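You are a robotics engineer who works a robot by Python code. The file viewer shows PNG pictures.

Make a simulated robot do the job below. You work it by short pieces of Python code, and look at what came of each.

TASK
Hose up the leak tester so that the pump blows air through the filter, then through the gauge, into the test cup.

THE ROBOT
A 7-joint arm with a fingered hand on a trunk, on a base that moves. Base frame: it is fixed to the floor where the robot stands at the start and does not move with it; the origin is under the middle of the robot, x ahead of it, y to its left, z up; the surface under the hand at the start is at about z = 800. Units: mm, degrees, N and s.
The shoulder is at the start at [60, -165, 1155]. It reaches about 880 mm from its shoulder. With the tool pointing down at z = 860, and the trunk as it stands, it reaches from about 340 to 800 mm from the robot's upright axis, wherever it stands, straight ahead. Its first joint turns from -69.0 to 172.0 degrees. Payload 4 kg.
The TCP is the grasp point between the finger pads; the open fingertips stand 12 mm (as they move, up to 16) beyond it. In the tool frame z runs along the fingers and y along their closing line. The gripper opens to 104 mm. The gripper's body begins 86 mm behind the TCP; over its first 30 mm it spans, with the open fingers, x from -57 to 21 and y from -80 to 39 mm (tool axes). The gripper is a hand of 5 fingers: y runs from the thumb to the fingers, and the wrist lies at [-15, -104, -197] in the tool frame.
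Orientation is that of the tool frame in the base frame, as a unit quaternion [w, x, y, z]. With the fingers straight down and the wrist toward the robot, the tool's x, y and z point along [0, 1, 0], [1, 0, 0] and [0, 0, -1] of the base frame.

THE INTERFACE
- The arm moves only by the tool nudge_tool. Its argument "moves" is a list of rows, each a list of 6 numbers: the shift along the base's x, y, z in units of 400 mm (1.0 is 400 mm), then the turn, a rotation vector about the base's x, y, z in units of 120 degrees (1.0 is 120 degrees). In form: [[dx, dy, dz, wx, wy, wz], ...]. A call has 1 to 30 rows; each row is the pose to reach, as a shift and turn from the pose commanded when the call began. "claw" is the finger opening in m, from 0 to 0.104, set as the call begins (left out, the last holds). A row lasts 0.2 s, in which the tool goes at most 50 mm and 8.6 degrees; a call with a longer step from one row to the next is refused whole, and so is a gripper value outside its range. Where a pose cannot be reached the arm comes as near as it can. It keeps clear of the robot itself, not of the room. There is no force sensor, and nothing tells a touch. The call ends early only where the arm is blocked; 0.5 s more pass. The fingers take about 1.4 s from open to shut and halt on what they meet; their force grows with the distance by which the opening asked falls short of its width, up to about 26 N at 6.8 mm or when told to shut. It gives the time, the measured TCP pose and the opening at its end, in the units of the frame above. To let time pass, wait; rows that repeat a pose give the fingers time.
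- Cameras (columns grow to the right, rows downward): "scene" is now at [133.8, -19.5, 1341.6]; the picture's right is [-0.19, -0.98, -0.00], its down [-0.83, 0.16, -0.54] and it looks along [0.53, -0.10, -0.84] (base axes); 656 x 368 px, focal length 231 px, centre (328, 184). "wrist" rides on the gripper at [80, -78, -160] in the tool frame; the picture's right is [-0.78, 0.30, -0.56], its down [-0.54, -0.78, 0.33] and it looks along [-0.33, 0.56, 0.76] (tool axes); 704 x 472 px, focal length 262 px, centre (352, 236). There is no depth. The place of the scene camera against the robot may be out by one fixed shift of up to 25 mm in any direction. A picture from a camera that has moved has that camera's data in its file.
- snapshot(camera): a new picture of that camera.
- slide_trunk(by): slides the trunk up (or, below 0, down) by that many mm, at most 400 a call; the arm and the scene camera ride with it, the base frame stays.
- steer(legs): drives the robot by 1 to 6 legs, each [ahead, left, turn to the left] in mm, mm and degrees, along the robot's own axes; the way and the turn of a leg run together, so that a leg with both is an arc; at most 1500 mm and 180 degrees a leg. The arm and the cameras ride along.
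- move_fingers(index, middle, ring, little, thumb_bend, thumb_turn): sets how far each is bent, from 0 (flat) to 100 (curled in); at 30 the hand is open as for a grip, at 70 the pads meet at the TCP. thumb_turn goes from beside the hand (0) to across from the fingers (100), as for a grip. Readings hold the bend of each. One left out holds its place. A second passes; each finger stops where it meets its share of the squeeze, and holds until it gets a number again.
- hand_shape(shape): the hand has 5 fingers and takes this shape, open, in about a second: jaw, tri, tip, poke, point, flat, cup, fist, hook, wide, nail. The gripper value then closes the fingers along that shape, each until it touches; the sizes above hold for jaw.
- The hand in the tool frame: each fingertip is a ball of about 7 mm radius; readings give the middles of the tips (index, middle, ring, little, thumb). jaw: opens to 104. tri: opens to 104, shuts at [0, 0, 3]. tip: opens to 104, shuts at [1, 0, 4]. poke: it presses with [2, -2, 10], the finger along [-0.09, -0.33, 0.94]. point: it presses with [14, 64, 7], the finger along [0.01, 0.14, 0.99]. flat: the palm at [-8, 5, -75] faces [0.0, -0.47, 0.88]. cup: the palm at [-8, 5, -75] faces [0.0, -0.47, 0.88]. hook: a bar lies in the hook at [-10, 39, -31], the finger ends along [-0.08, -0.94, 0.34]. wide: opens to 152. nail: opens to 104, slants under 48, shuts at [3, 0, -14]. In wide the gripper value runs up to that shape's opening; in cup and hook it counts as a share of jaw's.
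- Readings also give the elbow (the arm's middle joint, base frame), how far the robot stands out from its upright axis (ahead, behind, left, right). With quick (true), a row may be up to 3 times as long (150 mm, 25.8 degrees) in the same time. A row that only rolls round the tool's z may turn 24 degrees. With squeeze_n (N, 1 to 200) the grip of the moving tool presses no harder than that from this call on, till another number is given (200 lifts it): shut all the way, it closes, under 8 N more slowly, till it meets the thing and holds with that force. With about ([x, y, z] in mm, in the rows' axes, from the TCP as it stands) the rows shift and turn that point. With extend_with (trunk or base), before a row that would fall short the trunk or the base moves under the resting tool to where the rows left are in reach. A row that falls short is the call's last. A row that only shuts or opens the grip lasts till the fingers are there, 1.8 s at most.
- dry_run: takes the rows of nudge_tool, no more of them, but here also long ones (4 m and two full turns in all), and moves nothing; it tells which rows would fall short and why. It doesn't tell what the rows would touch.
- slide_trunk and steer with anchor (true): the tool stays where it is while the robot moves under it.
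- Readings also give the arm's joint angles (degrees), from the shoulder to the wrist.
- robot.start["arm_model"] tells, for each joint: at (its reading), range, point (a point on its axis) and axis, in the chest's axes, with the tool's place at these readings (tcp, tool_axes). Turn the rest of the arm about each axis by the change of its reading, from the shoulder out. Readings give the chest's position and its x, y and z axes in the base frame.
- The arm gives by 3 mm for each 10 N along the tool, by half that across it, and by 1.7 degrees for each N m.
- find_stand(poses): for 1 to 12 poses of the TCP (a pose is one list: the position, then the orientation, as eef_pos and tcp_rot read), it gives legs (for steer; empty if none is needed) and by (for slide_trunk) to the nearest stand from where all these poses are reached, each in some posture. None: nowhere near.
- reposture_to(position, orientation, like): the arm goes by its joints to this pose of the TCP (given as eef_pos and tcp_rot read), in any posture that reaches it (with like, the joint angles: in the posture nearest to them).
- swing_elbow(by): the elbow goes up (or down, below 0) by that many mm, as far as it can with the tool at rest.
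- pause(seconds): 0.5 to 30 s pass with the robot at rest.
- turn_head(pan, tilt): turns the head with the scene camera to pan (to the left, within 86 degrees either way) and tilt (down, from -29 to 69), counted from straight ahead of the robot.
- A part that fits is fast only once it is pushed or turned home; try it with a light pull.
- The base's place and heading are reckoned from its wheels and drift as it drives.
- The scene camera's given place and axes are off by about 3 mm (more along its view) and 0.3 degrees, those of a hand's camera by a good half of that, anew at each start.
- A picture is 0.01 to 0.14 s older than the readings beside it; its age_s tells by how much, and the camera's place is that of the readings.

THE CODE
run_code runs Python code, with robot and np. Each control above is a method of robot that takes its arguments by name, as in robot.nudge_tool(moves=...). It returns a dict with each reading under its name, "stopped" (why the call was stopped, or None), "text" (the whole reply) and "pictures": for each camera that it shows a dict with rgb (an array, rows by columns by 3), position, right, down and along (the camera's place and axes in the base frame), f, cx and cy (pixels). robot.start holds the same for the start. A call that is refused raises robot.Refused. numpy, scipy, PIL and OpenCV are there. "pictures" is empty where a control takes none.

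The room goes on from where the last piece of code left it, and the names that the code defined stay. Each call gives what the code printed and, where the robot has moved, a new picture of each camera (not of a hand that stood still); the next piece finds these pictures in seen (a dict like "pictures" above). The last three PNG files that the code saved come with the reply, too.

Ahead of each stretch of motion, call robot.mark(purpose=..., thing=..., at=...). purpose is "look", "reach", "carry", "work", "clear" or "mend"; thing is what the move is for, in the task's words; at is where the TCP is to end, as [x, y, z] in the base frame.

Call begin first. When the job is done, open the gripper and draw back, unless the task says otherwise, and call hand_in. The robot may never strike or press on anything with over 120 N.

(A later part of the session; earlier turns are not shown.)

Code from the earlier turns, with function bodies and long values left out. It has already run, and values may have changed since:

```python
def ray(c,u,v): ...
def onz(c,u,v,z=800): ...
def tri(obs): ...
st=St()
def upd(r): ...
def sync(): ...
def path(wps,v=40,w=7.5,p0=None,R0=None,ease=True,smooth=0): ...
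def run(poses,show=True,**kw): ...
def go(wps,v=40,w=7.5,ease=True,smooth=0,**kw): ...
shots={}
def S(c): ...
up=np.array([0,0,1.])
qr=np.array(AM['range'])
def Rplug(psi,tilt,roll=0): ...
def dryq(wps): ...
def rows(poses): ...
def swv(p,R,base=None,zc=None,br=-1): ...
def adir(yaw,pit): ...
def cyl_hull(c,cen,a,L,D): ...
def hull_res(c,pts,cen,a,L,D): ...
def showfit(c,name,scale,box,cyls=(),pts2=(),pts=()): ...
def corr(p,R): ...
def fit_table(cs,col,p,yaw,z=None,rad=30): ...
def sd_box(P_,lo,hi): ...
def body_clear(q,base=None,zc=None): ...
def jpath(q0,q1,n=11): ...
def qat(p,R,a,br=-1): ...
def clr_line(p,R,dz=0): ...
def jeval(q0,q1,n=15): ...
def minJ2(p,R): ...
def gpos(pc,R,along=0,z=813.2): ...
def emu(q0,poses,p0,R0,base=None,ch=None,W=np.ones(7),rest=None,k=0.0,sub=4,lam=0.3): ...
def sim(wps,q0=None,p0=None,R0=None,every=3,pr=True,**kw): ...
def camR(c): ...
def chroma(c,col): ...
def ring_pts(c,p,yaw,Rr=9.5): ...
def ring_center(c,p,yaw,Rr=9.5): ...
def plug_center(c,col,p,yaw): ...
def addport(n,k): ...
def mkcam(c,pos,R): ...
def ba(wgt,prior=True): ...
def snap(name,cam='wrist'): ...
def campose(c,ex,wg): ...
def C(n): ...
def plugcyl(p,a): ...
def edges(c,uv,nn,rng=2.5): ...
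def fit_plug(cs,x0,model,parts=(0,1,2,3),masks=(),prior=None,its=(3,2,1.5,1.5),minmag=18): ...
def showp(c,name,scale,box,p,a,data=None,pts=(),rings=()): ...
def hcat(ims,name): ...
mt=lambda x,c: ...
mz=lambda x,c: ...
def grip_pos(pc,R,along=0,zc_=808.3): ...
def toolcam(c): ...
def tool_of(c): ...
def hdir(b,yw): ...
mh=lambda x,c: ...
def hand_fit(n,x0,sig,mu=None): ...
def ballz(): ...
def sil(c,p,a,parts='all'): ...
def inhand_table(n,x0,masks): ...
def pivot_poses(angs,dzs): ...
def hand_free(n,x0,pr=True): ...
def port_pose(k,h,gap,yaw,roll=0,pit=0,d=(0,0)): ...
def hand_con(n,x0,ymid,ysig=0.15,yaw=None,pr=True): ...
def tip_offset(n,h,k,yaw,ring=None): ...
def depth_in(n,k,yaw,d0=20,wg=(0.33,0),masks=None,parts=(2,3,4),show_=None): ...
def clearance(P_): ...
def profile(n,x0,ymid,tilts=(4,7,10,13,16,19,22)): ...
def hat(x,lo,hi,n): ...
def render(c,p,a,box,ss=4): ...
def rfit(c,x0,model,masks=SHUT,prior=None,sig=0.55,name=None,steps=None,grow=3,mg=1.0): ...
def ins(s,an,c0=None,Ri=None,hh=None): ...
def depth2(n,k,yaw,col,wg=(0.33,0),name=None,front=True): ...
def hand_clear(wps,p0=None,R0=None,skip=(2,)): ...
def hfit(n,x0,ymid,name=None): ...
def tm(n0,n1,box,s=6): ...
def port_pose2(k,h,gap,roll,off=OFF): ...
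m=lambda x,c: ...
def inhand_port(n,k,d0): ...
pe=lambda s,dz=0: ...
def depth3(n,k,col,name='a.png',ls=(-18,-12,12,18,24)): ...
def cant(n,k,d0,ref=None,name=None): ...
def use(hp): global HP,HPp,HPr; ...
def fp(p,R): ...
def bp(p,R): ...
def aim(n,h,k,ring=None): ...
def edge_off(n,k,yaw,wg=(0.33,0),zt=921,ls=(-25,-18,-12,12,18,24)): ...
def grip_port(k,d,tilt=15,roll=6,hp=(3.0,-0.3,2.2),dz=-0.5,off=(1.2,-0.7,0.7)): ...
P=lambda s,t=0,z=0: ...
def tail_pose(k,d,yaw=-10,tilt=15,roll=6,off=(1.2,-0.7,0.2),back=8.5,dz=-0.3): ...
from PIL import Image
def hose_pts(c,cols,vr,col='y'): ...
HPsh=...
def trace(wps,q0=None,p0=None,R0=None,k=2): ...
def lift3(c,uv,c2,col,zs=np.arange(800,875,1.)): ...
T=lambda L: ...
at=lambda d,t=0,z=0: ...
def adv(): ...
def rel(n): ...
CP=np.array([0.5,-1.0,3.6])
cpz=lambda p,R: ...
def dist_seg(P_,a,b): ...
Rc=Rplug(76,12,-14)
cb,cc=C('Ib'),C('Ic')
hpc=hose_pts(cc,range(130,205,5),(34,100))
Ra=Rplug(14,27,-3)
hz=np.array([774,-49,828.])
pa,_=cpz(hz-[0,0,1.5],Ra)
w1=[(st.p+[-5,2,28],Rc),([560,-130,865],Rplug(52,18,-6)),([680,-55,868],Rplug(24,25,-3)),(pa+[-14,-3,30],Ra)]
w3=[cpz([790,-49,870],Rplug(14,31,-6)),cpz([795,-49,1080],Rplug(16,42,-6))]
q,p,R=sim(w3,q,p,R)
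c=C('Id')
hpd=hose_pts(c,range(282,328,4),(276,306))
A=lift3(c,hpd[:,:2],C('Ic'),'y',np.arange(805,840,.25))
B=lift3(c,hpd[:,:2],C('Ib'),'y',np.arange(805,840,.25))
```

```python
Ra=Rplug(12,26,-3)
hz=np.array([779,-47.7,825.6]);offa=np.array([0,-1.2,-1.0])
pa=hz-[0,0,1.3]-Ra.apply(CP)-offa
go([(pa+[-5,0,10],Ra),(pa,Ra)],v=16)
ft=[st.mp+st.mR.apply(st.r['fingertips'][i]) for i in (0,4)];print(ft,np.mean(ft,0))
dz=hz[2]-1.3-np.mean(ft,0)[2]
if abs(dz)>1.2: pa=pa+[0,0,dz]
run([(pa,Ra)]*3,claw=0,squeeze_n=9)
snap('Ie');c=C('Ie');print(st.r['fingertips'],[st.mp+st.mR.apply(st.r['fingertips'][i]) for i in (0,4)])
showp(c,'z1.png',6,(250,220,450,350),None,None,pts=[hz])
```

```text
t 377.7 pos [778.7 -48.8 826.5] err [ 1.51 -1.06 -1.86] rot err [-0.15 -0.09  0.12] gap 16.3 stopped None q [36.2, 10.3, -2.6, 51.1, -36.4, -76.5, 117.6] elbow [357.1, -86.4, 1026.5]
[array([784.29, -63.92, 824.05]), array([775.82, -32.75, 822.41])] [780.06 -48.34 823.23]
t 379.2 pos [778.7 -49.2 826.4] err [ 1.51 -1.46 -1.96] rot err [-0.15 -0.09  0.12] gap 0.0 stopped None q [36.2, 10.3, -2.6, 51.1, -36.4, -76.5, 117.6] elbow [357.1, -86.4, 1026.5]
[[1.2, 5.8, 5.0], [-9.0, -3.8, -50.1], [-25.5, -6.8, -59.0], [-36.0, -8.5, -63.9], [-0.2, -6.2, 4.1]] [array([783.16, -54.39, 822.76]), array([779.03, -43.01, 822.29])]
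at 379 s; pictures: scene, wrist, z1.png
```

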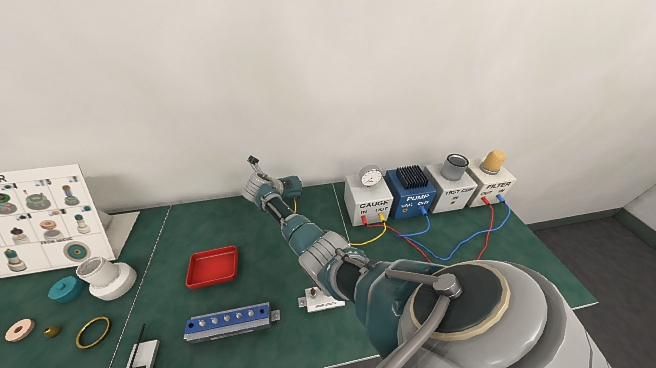

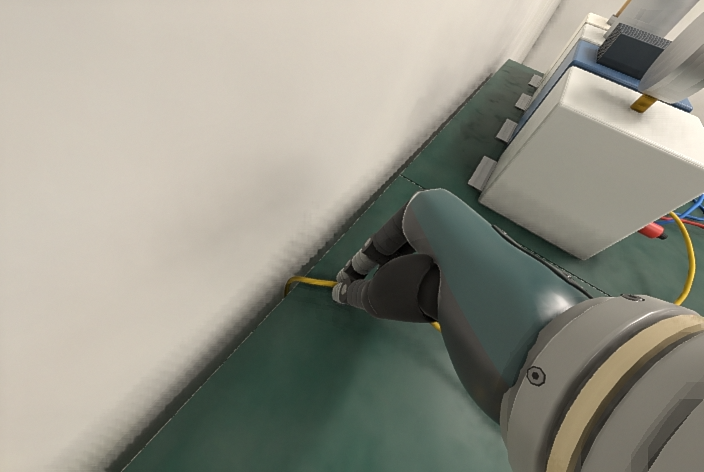

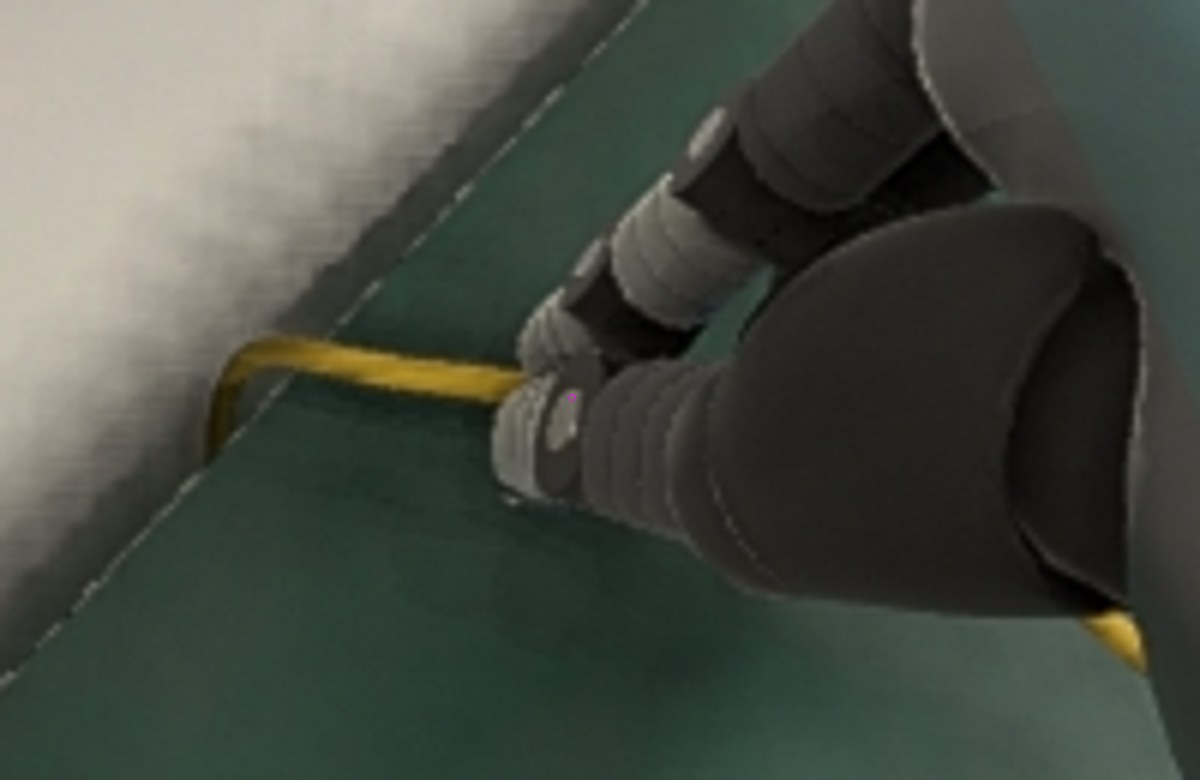

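```python
robot.mark(purpose='mend',thing='yellow hose, lifting its plug out from behind the bench',at=[785,-49,1070])
go([(pa+[7,0,70],Ra)],v=18)
snap('If');c=C('If');print(st.r['fingertips'])
showp(c,'z1.png',5,(220,220,460,380),None,None)
```

```text
t 380.8 pos [784.7 -47.6 897.3] err [ 0.51  0.14 -1.06] rot err [-0.13 -0.09  0.01] gap 0.0 stopped None q [37.5, 11.8, -2.5, 61.4, -34.1, -85.3, 110.0] elbow [370.2, -91.2, 1032.0]
[[2.3, 4.8, 4.3], [-9.2, -3.4, -57.3], [-25.2, -3.8, -66.5], [-36.4, -5.8, -70.0], [-0.4, -5.9, 3.5]]
at 381 s; pictures: scene, wrist, z1.png
```

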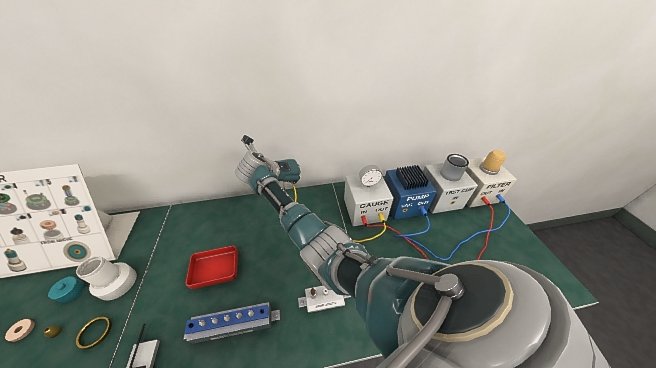

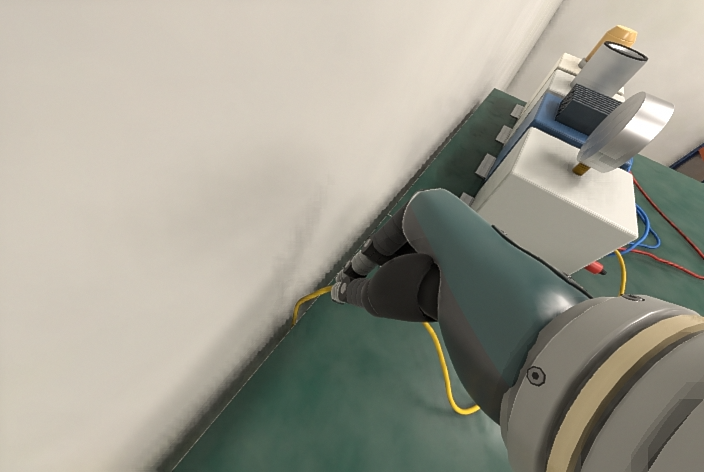

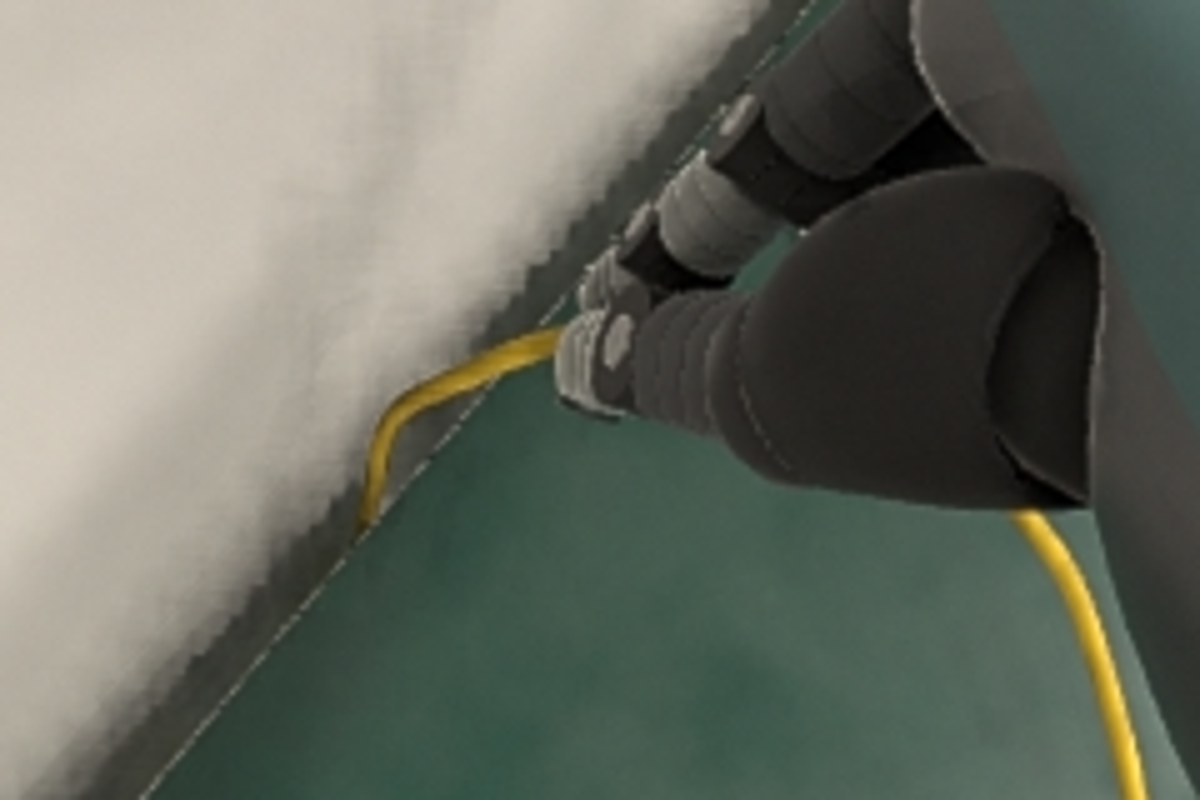

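```python
go([(pa+[14,0,100],Ra),(pa+[16,0,140],Ra)],v=16)
snap('Ig');c=C('Ig');print(st.r['fingertips'])
showp(c,'z1.png',5,(220,220,460,380),None,None)
```

```text
t 385.2 pos [793.6 -47.9 967.7] err [ 0.41 -0.16 -0.66] rot err [-0.13 -0.09  0.01] gap 0.0 stopped None q [41.7, 12.4, -1.7, 66.7, -33.9, -92.0, 103.2] elbow [385.2, -87.0, 1052.3]
[[2.4, 3.4, 4.7], [-9.2, -3.4, -57.3], [-25.3, -3.5, -64.6], [-36.4, -5.8, -70.0], [0.8, -5.1, 5.3]]
at 385 s; pictures: scene, wrist, z1.png
```

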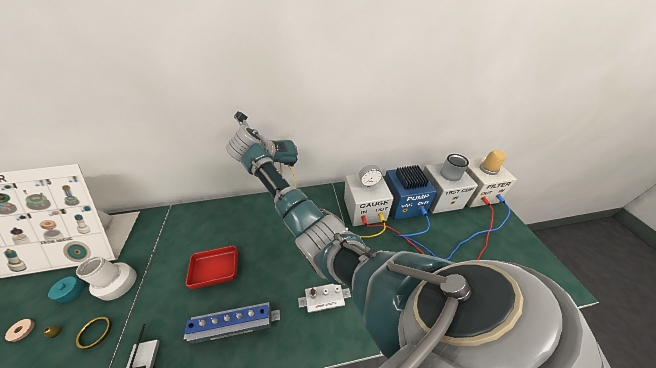

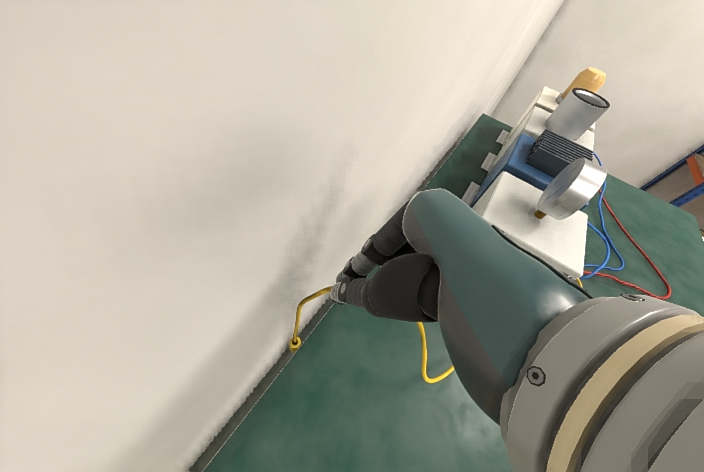

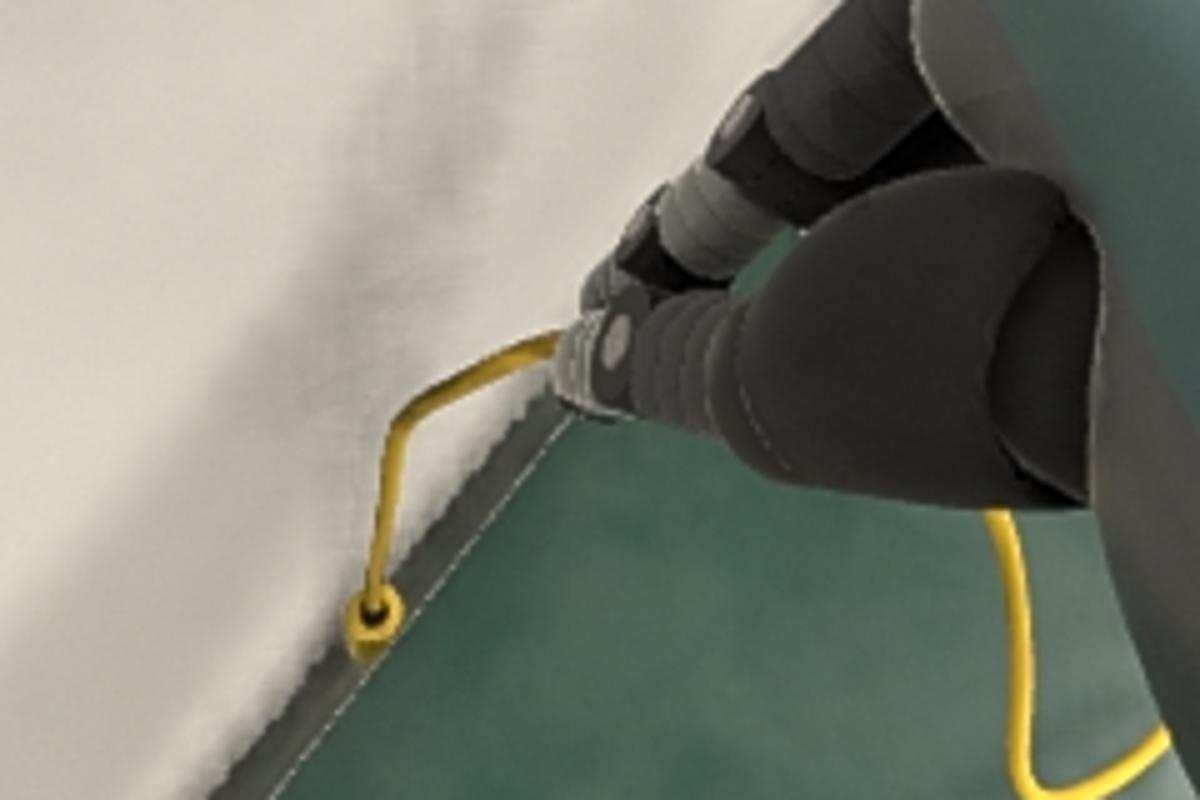

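```python
o,d=ray(c,220+374/5,220+613/5);dep=262*14/11.3/ (d@c['along']);print('rear face at',o+d*dep)
go([(pa+[16,0,205],Ra),(pa+[8,0,225],Ra),(pa+[-60,-8,232],Ra)],v=20,smooth=1)
snap('Ih');snap('Ihs','scene');c=C('Ih');print(st.r['fingertips'])
showp(c,'z1.png',4,(200,220,500,440),None,None)
```

```text
rear face at [825.69 -28.06 796.57]
t 388.2 pos [ 718.   -56.6 1058.8] err [ 0.81 -0.86 -1.56] rot err [-0.15 -0.09  0.12] gap 0.0 stopped None q [37.5, 12.6, -1.5, 93.1, -36.3, -110.7, 90.7] elbow [372.8, -96.0, 1033.5]
[[2.4, 3.4, 4.7], [-9.2, -3.4, -57.3], [-25.3, -3.5, -64.6], [-36.4, -5.8, -70.0], [1.0, -6.1, 3.8]]
at 388 s; pictures: scene, wrist, z1.png
```

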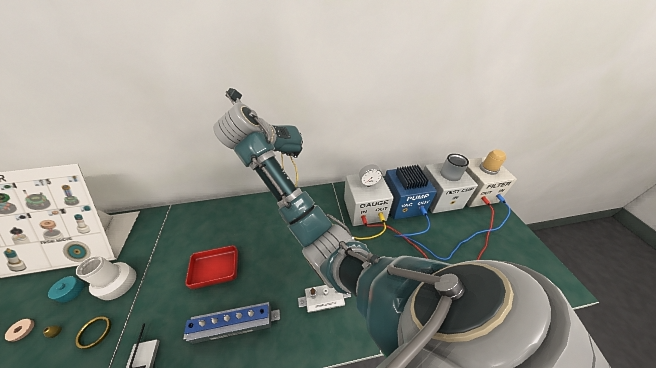

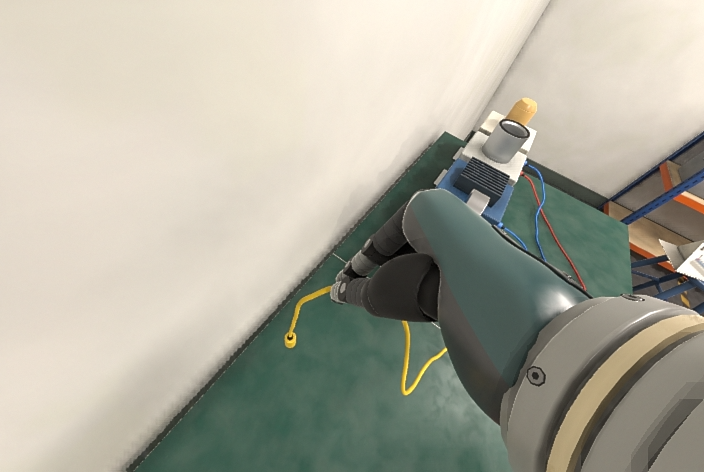

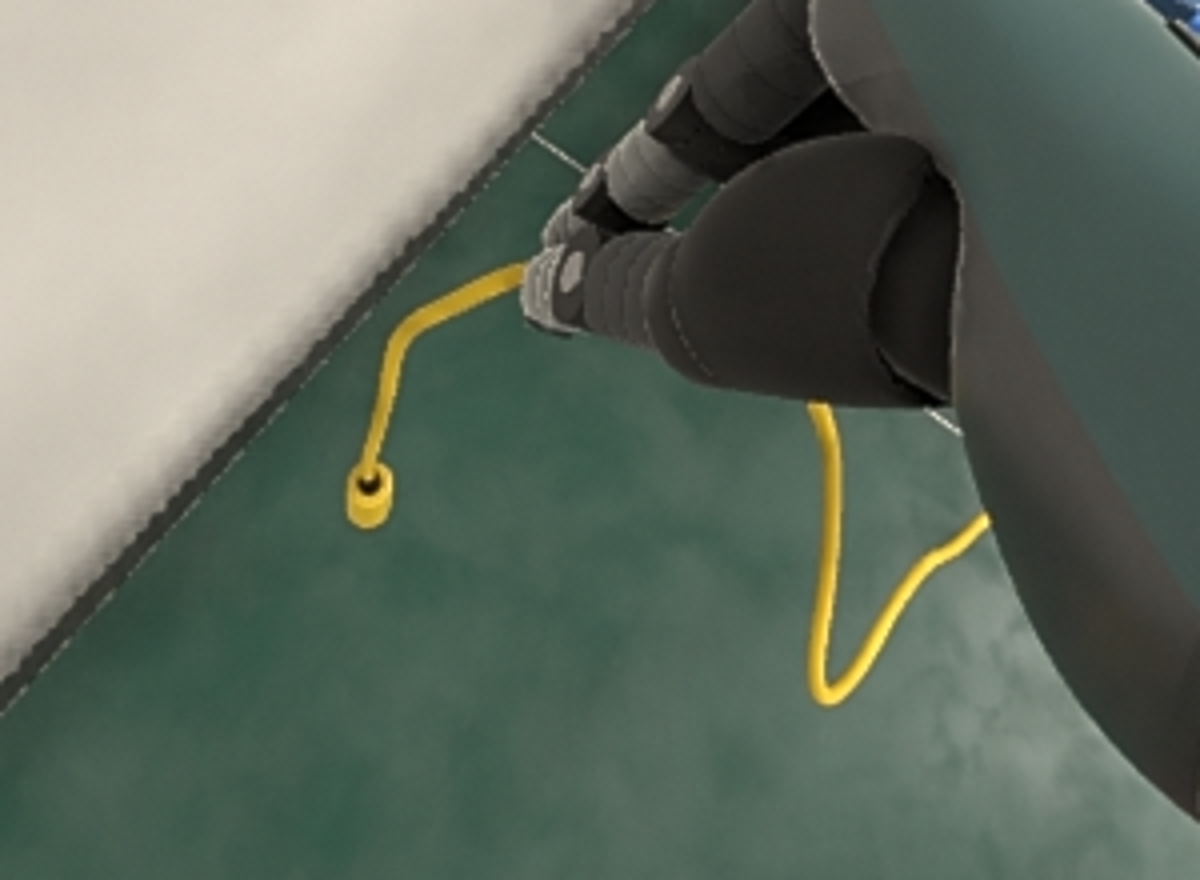

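```python
c=C('Ih')
for uu,vv in [(822,410),(832,520),(820,660),(828,695),(880,625),(930,565),(985,522)]:
    print([np.round(onz(c,200+uu/4,220+vv/4,z)[:2]).astype(int).tolist() for z in (803,850,900,950)])
old=list(st.r['chest position'])
for dz in (0,125):
  st.r['chest position']=[old[0],old[1],old[2]+dz]
  print('dz',dz)
  for P_ in ([480,-180,1080],[430,-330,1080],[430,-450,1080],[480,-560,1040]):
    best=[]
    for ps in (-20,0,20,40,60):
        for tl_ in (15,25,35,45):
            o=swv(np.array(P_,float),Rplug(ps,tl_,0))
            if o is None or len(o[0])==0: continue
            s,Q,E=o;k=(s>-10)&(s<60)
            if k.any(): best.append((round(np.minimum(Q[k]-qr[:,0],qr[:,1]-Q[k]).min(1).max()),ps,tl_))
    print(P_,sorted(best)[::-1][:8])
st.r['chest position']=old
```

```text
[[621, -177], [630, -155], [639, -131], [649, -107]]
[[601, -137], [612, -119], [624, -100], [635, -81]]
[[586, -88], [599, -75], [612, -62], [626, -48]]
[[579, -79], [593, -67], [607, -54], [621, -42]]
[[570, -111], [584, -96], [599, -80], [615, -63]]
[[559, -143], [574, -124], [591, -104], [608, -84]]
[[543, -171], [560, -150], [578, -126], [597, -103]]
dz 0
[480, -180, 1080] [(0, -20, 45), (-3, -20, 35), (-6, 0, 25), (-11, -20, 25), (-12, 0, 15), (-18, -20, 15)]
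[430, -330, 1080] [(12, 60, 45), (8, 60, 35), (5, 60, 25), (2, 60, 15), (-12, -20, 15)]
[430, -450, 1080] [(28, 60, 45), (28, 60, 35), (25, 60, 25), (22, 60, 15), (21, 40, 45), (19, 40, 35), (17, 40, 25), (15, 40, 15)]
[480, -560, 1040] [(39, 40, 45), (37, 20, 45), (36, 40, 35), (36, 20, 35), (34, 40, 25), (32, 60, 45), (32, 60, 35), (32, 60, 25)]
dz 125
[480, -180, 1080] [(14, -20, 45), (9, 60, 45), (9, 0, 25), (7, 20, 15), (7, 0, 45), (7, 0, 35), (7, -20, 35), (6, 60, 35)]
[430, -330, 1080] [(22, 60, 45), (17, 60, 35), (13, 60, 25), (12, 40, 45), (9, 60, 15), (9, 40, 35), (8, -20, 25), (8, -20, 15)]
[430, -450, 1080] [(36, 60, 45), (36, 60, 35), (33, 60, 25), (28, 60, 15), (28, 40, 45), (27, 40, 35), (24, 40, 25), (21, 40, 15)]
[480, -560, 1040] [(44, 40, 45), (44, 40, 35), (44, 40, 25), (43, 40, 15), (42, 20, 25), (41, 20, 15), (41, 0, 25), (40, 60, 25)]
at 388 s; pictures: none, as the robot has not moved
```

```python
robot.mark(purpose='carry',thing='yellow hose, its free plug to the test cup',at=[490,-605,1030])
r=robot.slide_trunk(by=122,anchor=True);upd(r);sync();print(st.p,r['chest position'],r['stopped'],r['joint angles'],r['fingertips'])
for w1 in ([([620,-100,1055],Rplug(32,32,-3)),([520,-175,1052],Rplug(50,38,0)),([450,-290,1058],Rplug(52,38,0)),([420,-400,1072],Rplug(40,36,0)),([435,-520,1065],Rplug(15,30,0)),([478,-598,1045],Rplug(0,26,0))],
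           [([620,-100,1055],Rplug(25,28,-3)),([520,-175,1052],Rplug(35,28,0)),([450,-290,1058],Rplug(35,26,0)),([420,-400,1072],Rplug(30,26,0)),([435,-520,1065],Rplug(10,26,0)),([478,-598,1045],Rplug(0,26,0))]):
    q,p,R=sim(w1);hand_clear(w1);trace(w1,k=3)
    w2=[([478,-598,1025],Rplug(0,26,0)),([425,-592,968],Rplug(-4,24,0)),([345,-575,895],Rplug(-10,20,0)),([290,-555,832],Rplug(-15,16,0))]
    sim(w2,q,p,R)
```

```text
[ 718.   -57.  1058.5] [18.0, -25.8, 1408.3] None [27.4, 10.5, -0.9, 85.1, -35.6, -97.2, 102.7] [[2.4, 3.4, 4.7], [-9.2, -3.4, -57.3], [-25.3, -3.5, -64.6], [-36.4, -5.8, -70.0], [1.0, -6.1, 3.8]]
19 rows; end [-47  32  62  98  20 -64  93] min margin 0 joint 1 row 10 arm clear 198 body 86 [0, 1] min|J6| 31 maxJ2 32
hand clear: 
[ 699  -65 1058] [ 22  12   0  93 -33 -95 100]
[ 597 -117 1054] [ -9  19   9 123 -15 -81  92]
[ 509 -195 1053] [-42  24  30 133  11 -53  86]
[ 450 -298 1060] [-66  23  45 130  29 -32  81]
[ 424 -410 1070] [-66  16  57 124  41 -34  72]
[ 438 -514 1064] [-57  20  63 115  28 -53  84]
[ 478 -598 1045] [-47  32  62  98  20 -64  93]
9 rows; end [-41   8  50  88  -5 -54 106] min margin 20 joint 1 row 1 arm clear 164 body 19 [1, 2] min|J6| 54 maxJ2 30
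19 rows; end [-45  31  63  98  19 -65  91] min margin 5 joint 4 row 9 arm clear 198 body 86 [0, 1] min|J6| 58 maxJ2 31
hand clear: 
[ 699  -66 1058] [ 22  12   0  92 -34 -97 101]
[ 596 -118 1054] [ -2  16   6 120 -23 -92  92]
[ 510 -193 1053] [-27  18  22 135  -6 -82  88]
[ 452 -292 1059] [-47  17  41 138  10 -69  84]
[ 424 -403 1070] [-59  16  57 131  26 -58  80]
[ 438 -515 1064] [-52  21  63 116  23 -64  87]
[ 478 -598 1045] [-45  31  63  98  19 -65  91]
9 rows; end [-40   7  52  88  -5 -54 103] min margin 22 joint 1 row 1 arm clear 164 body 19 [1, 2] min|J6| 54 maxJ2 29
at 391 s; pictures: scene, wrist
```

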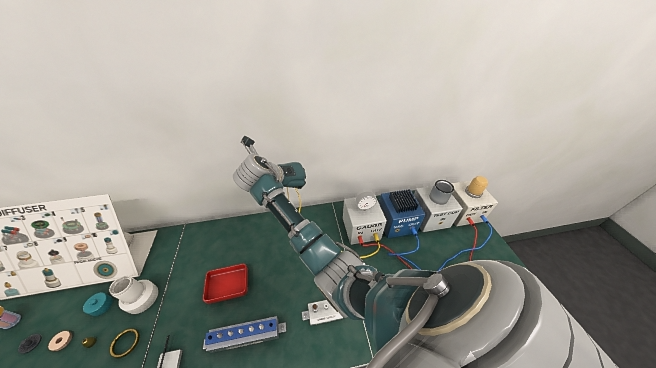

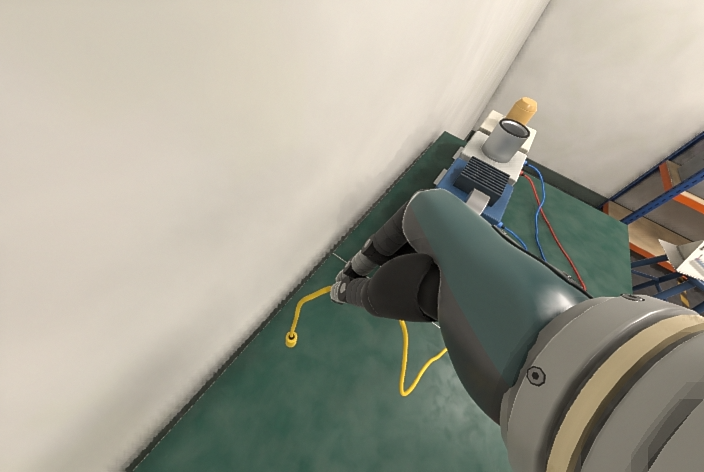

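```python
wA=[([620,-100,1055],Rplug(25,28,-3)),([520,-175,1054],Rplug(35,28,0)),([452,-290,1058],Rplug(35,26,0)),([422,-400,1072],Rplug(30,26,0))]
ps=path(wA,v=28,w=6,smooth=1.5)
d=robot.dry_run(moves=rows(ps));print(d['text'][:400])
```

```text
every row is in reach
fingertips at the last pose, as now bent (base frame): [[427.0, -401.0, 1070.0], [391.0, -413.0, 1121.0], [376.0, -421.0, 1121.0], [363.0, -426.0, 1121.0], [421.0, -393.0, 1070.0]]
at 394 s; pictures: scene, wrist
```

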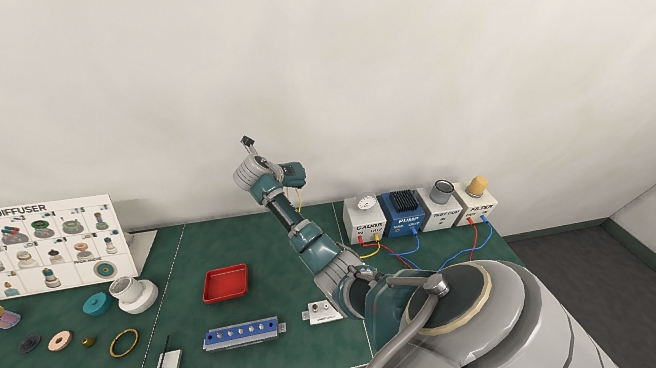

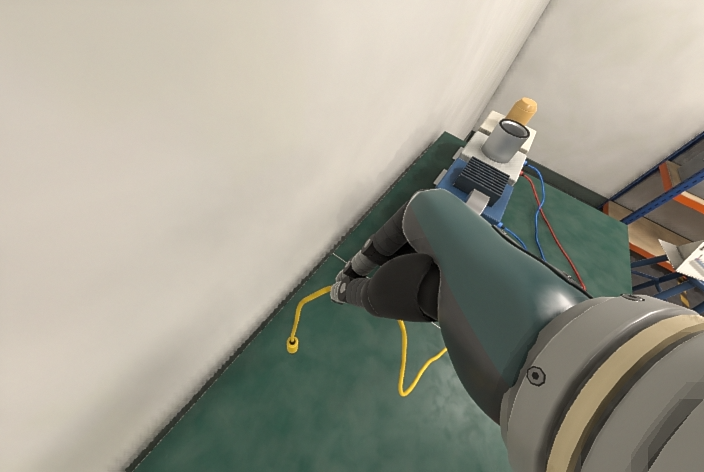

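```python
if 'short' not in d['text'] or 'no row' in d['text'].lower() or 'none' in d['text'].lower():
    run(ps)
    snap('Ii');snap('Iis','scene');print(st.r['fingertips'])
else: print('not run')
```

```text
t 400.1 pos [ 422.7 -399.2 1072.5] err [0.7 0.8 0.5] rot err [-0.06  0.15 -0.04] gap 0.0 stopped None q [-54.0, 13.0, 58.6, 132.3, 26.2, -61.7, 74.2] elbow [-37.8, -344.2, 1206.1]
[[2.4, 3.4, 4.7], [-9.2, -3.4, -57.3], [-25.3, -3.5, -64.6], [-36.4, -5.8, -70.0], [1.9, -5.1, 4.0]]
at 400 s; pictures: scene, wrist
```

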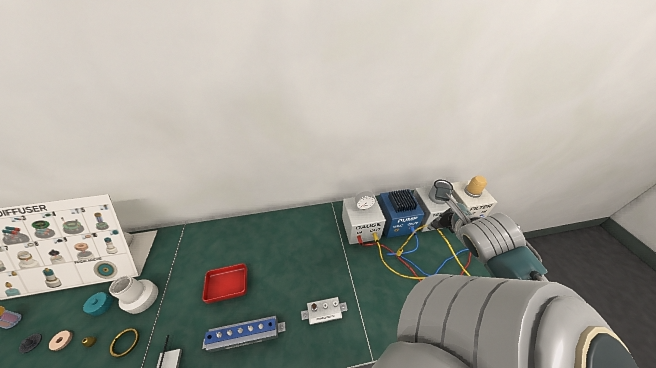

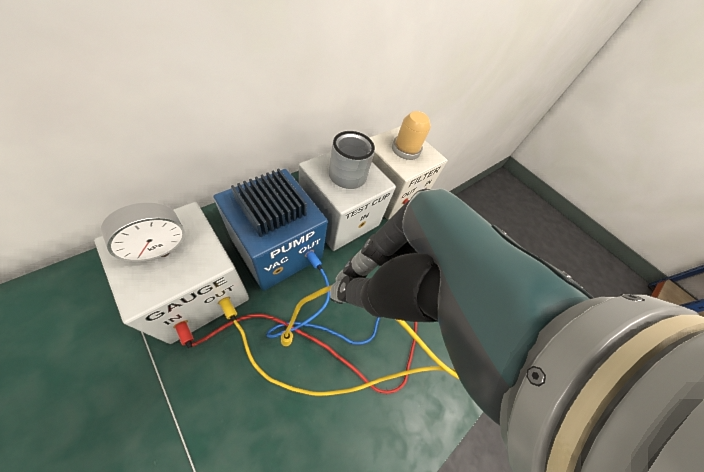

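```python
wB=[([432,-510,1068],Rplug(12,26,0)),([462,-590,1048],Rplug(-4,26,0))]
sim(wB)
go(wB,v=24,w=5,smooth=1)
snap('Ij');snap('Ijs','scene');c=C('Ij');print(st.r['fingertips'])
showp(c,'z1.png',4,(180,200,480,420),None,None)
Image.fromarray(shots['Ijs']['rgb']).crop((380,180,540,290)).resize((1280,880),Image.BICUBIC).save('z2.png')
```

```text
6 rows; end [-39  27  65 101  14 -71  89] min margin 13 joint 1 row 1 arm clear 255 body 102 [1, 1] min|J6| 62 maxJ2 27
t 405.5 pos [ 461.3 -588.2 1049.5] err [-0.7  1.8  1.5] rot err [ 0.12  0.09 -0.09] gap 0.0 stopped None q [-36.1, 24.8, 66.5, 102.9, 12.8, -72.3, 85.4] elbow [73.7, -360.8, 1163.2]
[[2.4, 3.4, 4.7], [-9.2, -3.4, -57.3], [-25.3, -3.5, -64.6], [-36.4, -5.8, -70.0], [0.6, -5.0, 4.4]]
at 406 s; pictures: scene, wrist, z1.png, z2.png
```

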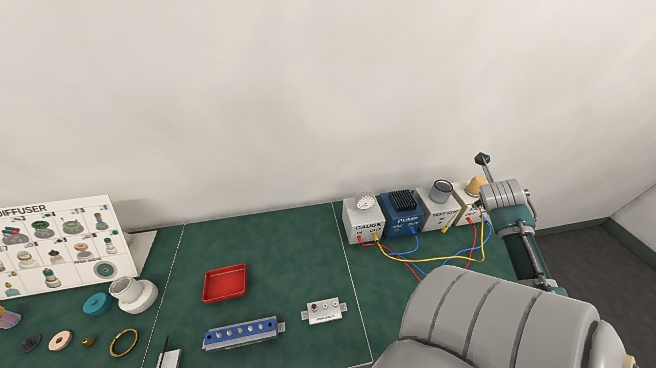

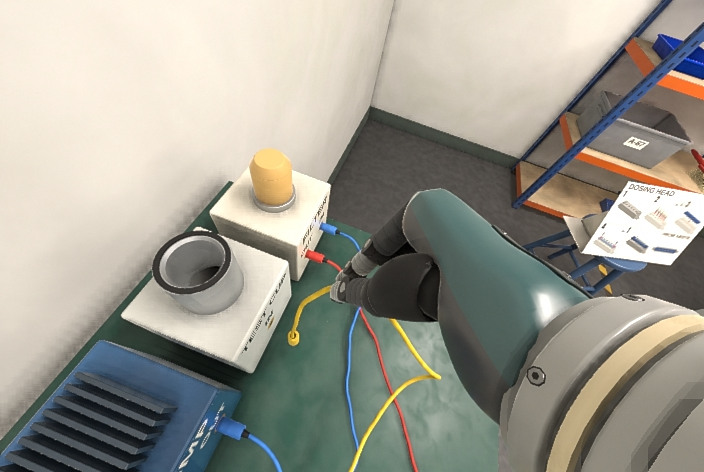

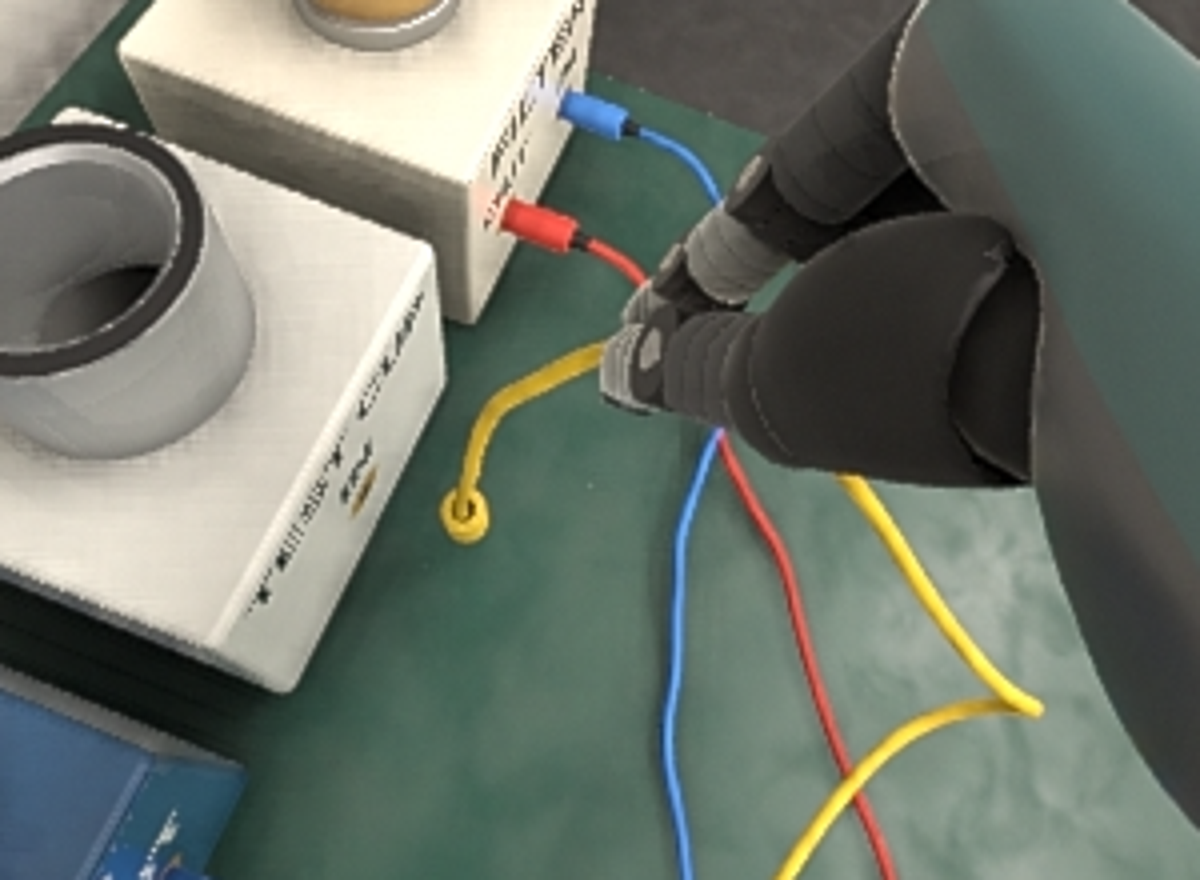

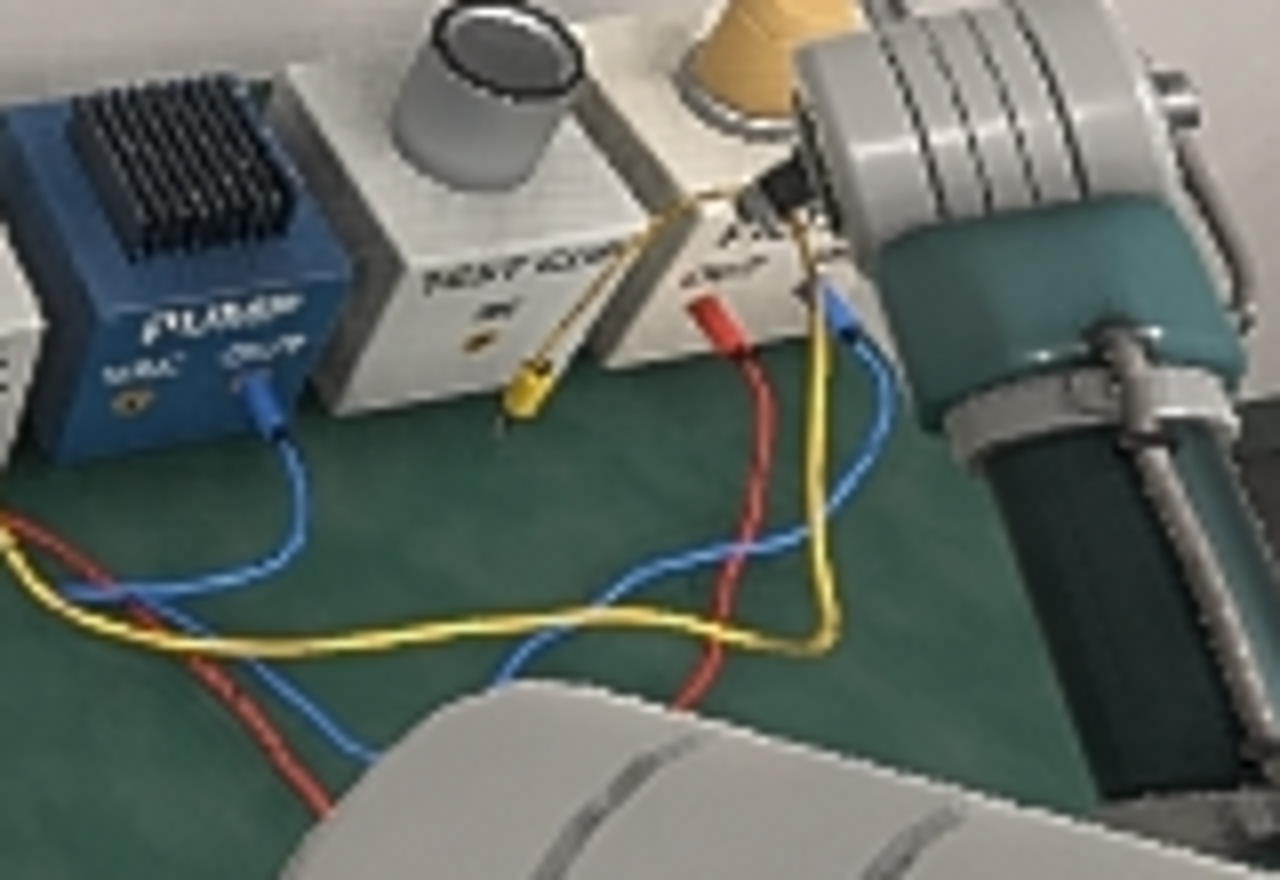

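```python
c=C('Ij');cs=S(shots['Ijs'])
p_,e=tri([(c,180+465/4,200+512/4),(cs,380+535/8,180+372/8)]);print(p_,e,p_-st.mp)
p_=onz(c,180+465/4,200+512/4,st.mp[2]-171);print(p_)
dx=np.array([517,-582])-p_[:2];T0=np.r_[st.p[:2]+dx,1031.]
print(T0)
w2=[(T0,Rplug(-5,26,0)),(T0+[-18,2,-8],Rplug(-5,26,0)),(T0+[-45,5,-30],Rplug(-6,25,0)),(T0+[-66,8,-66],Rplug(-7,24,0))]
sim(w2)
go(w2,v=14,smooth=0.5)
snap('Ik');snap('Iks','scene');c=C('Ik')
showp(c,'z1.png',4,(180,200,480,420),None,None)
Image.fromarray(shots['Iks']['rgb']).crop((380,180,540,290)).resize((1280,880),Image.BICUBIC).save('z2.png')
```

```text
[ 504.33 -584.55  876.45] [array([-1. ,  0.4]), array([0.4, 0.2])] [  43.03    3.65 -173.05]
[ 503.1  -584.87  878.5 ]
[ 475.9  -587.13 1031.  ]
4 rows; end [-36  15  62  99   5 -63  89] min margin 30 joint 1 row 3 arm clear 239 body 92 [1, 1] min|J6| 63 maxJ2 24
t 410.9 pos [ 410.7 -578.2  966.2] err [0.8  0.93 1.2 ] rot err [-0.03 -0.06 -0.04] gap 0.0 stopped None q [-36.1, 15.4, 62.0, 100.1, 5.4, -63.5, 89.1] elbow [38.2, -321.2, 1140.8]
at 411 s; pictures: scene, wrist, z1.png, z2.png
```

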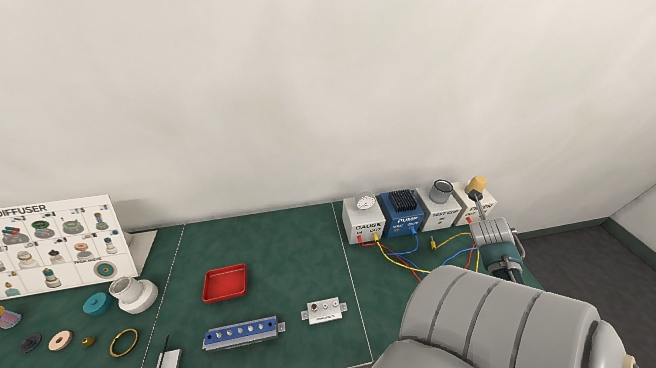

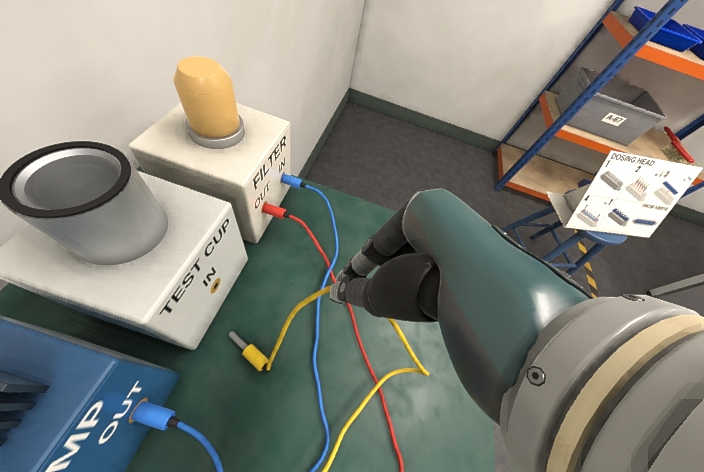

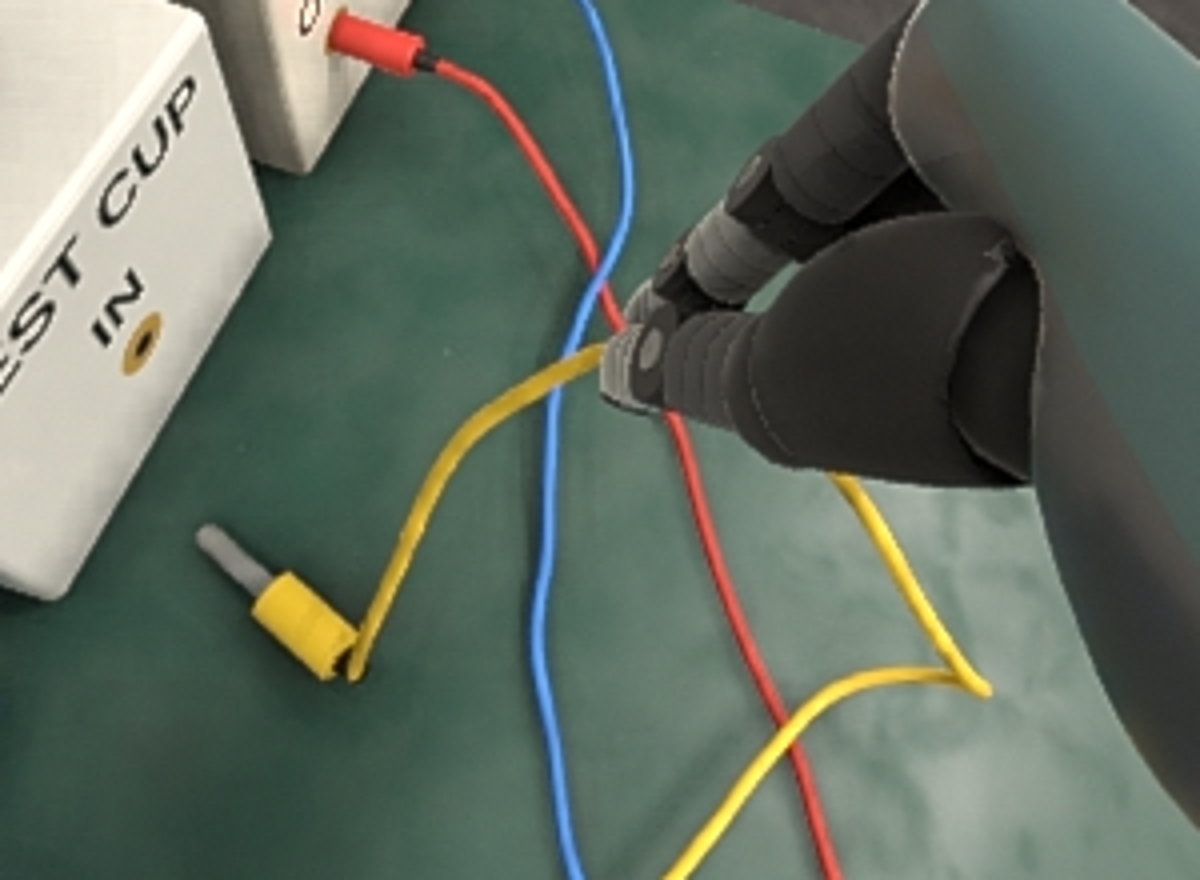

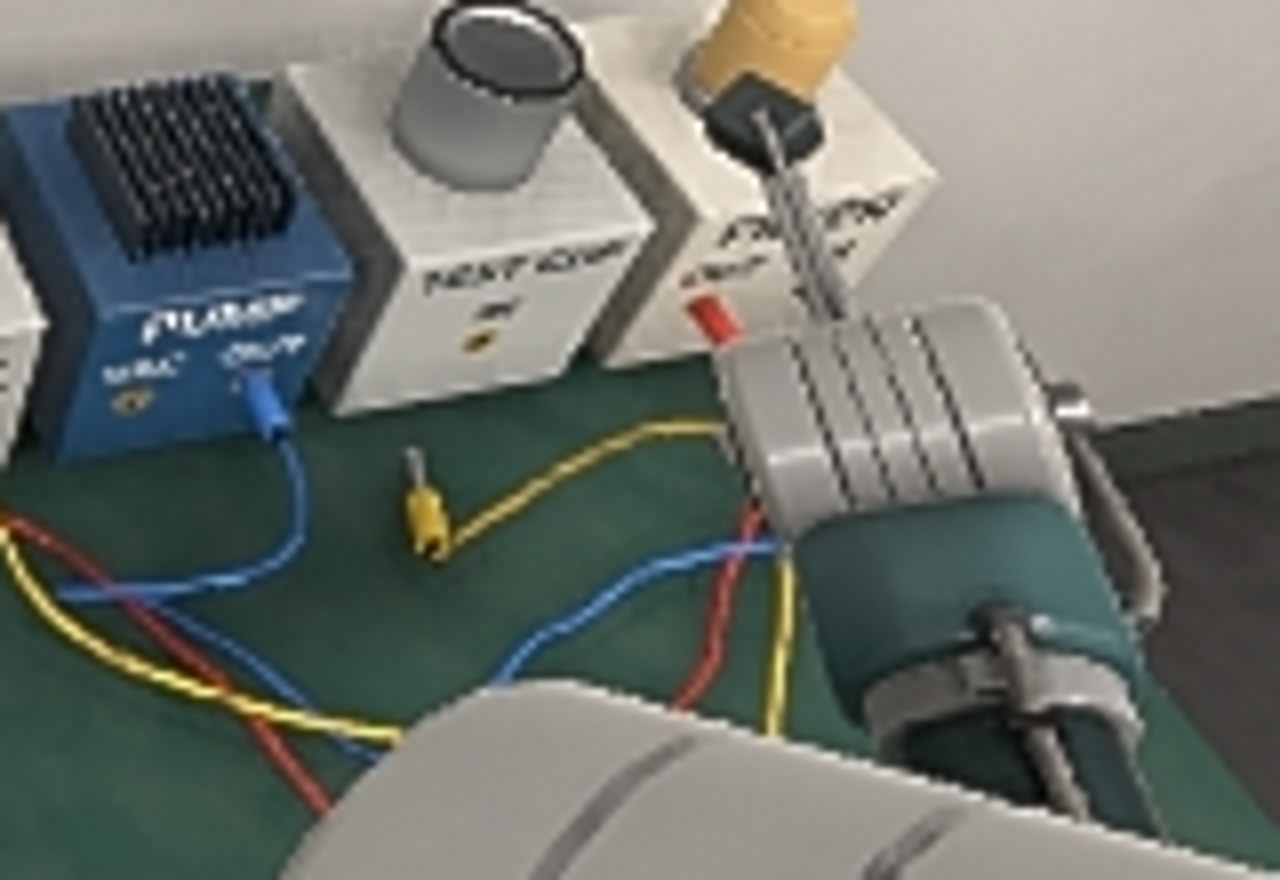

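```python
tip,_=tri([(c,180+203/4,200+533/4),(S(shots['Iks']),380+412/8,180+452/8)]);tail,_=tri([(c,180+355/4,200+675/4),(S(shots['Iks']),380+440/8,180+558/8)]);print(tip,tail)
print(onz(c,180+203/4,200+533/4,804),onz(c,180+355/4,200+675/4,812))
for uu,vv in [(570,860),(538,640),(548,500),(560,370),(625,220)]: print(onz(c,180+uu/4,200+vv/4,804).round())
print(st.mp+st.mR.apply([1.5,-1,0]))
```

```text
[ 517.08 -552.94  803.94] [ 460.32 -525.56  814.38]
[ 516.98 -552.96  804.  ] [ 461.31 -525.34  812.  ]
[ 392. -494.  804.]
[ 414. -545.  804.]
[ 421. -585.  804.]
[ 428. -627.  804.]
[ 419. -689.  804.]
[ 412.18 -577.38  966.81]
at 411 s; pictures: none, as the robot has not moved
```

```python
tl0=np.array([457,-572,808.]);u_=np.array([-1,0.0,0])
arc=lambda ang,ch:tl0+u_*ch*np.cos(np.radians(ang))+up*ch*np.sin(np.radians(ang))
w2=[([408,-588,978],Rplug(-4,24,0)),(arc(62,176)+[0,-10,0],Rplug(-4,23,0))]
go(w2,v=14,smooth=0.5)
snap('Il');c=C('Il')
showp(c,'z1.png',4,(150,200,450,420),None,None,pts=[tl0])
```

```text
t 412.9 pos [ 373.9 -581.   963.9] err [-0.47  1.    0.5 ] rot err [0.11 0.26 0.05] gap 0.0 stopped None q [-41.0, 12.2, 63.8, 101.8, 10.1, -59.6, 84.7] elbow [6.1, -319.9, 1155.8]
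at 413 s; pictures: scene, wrist, z1.png
```

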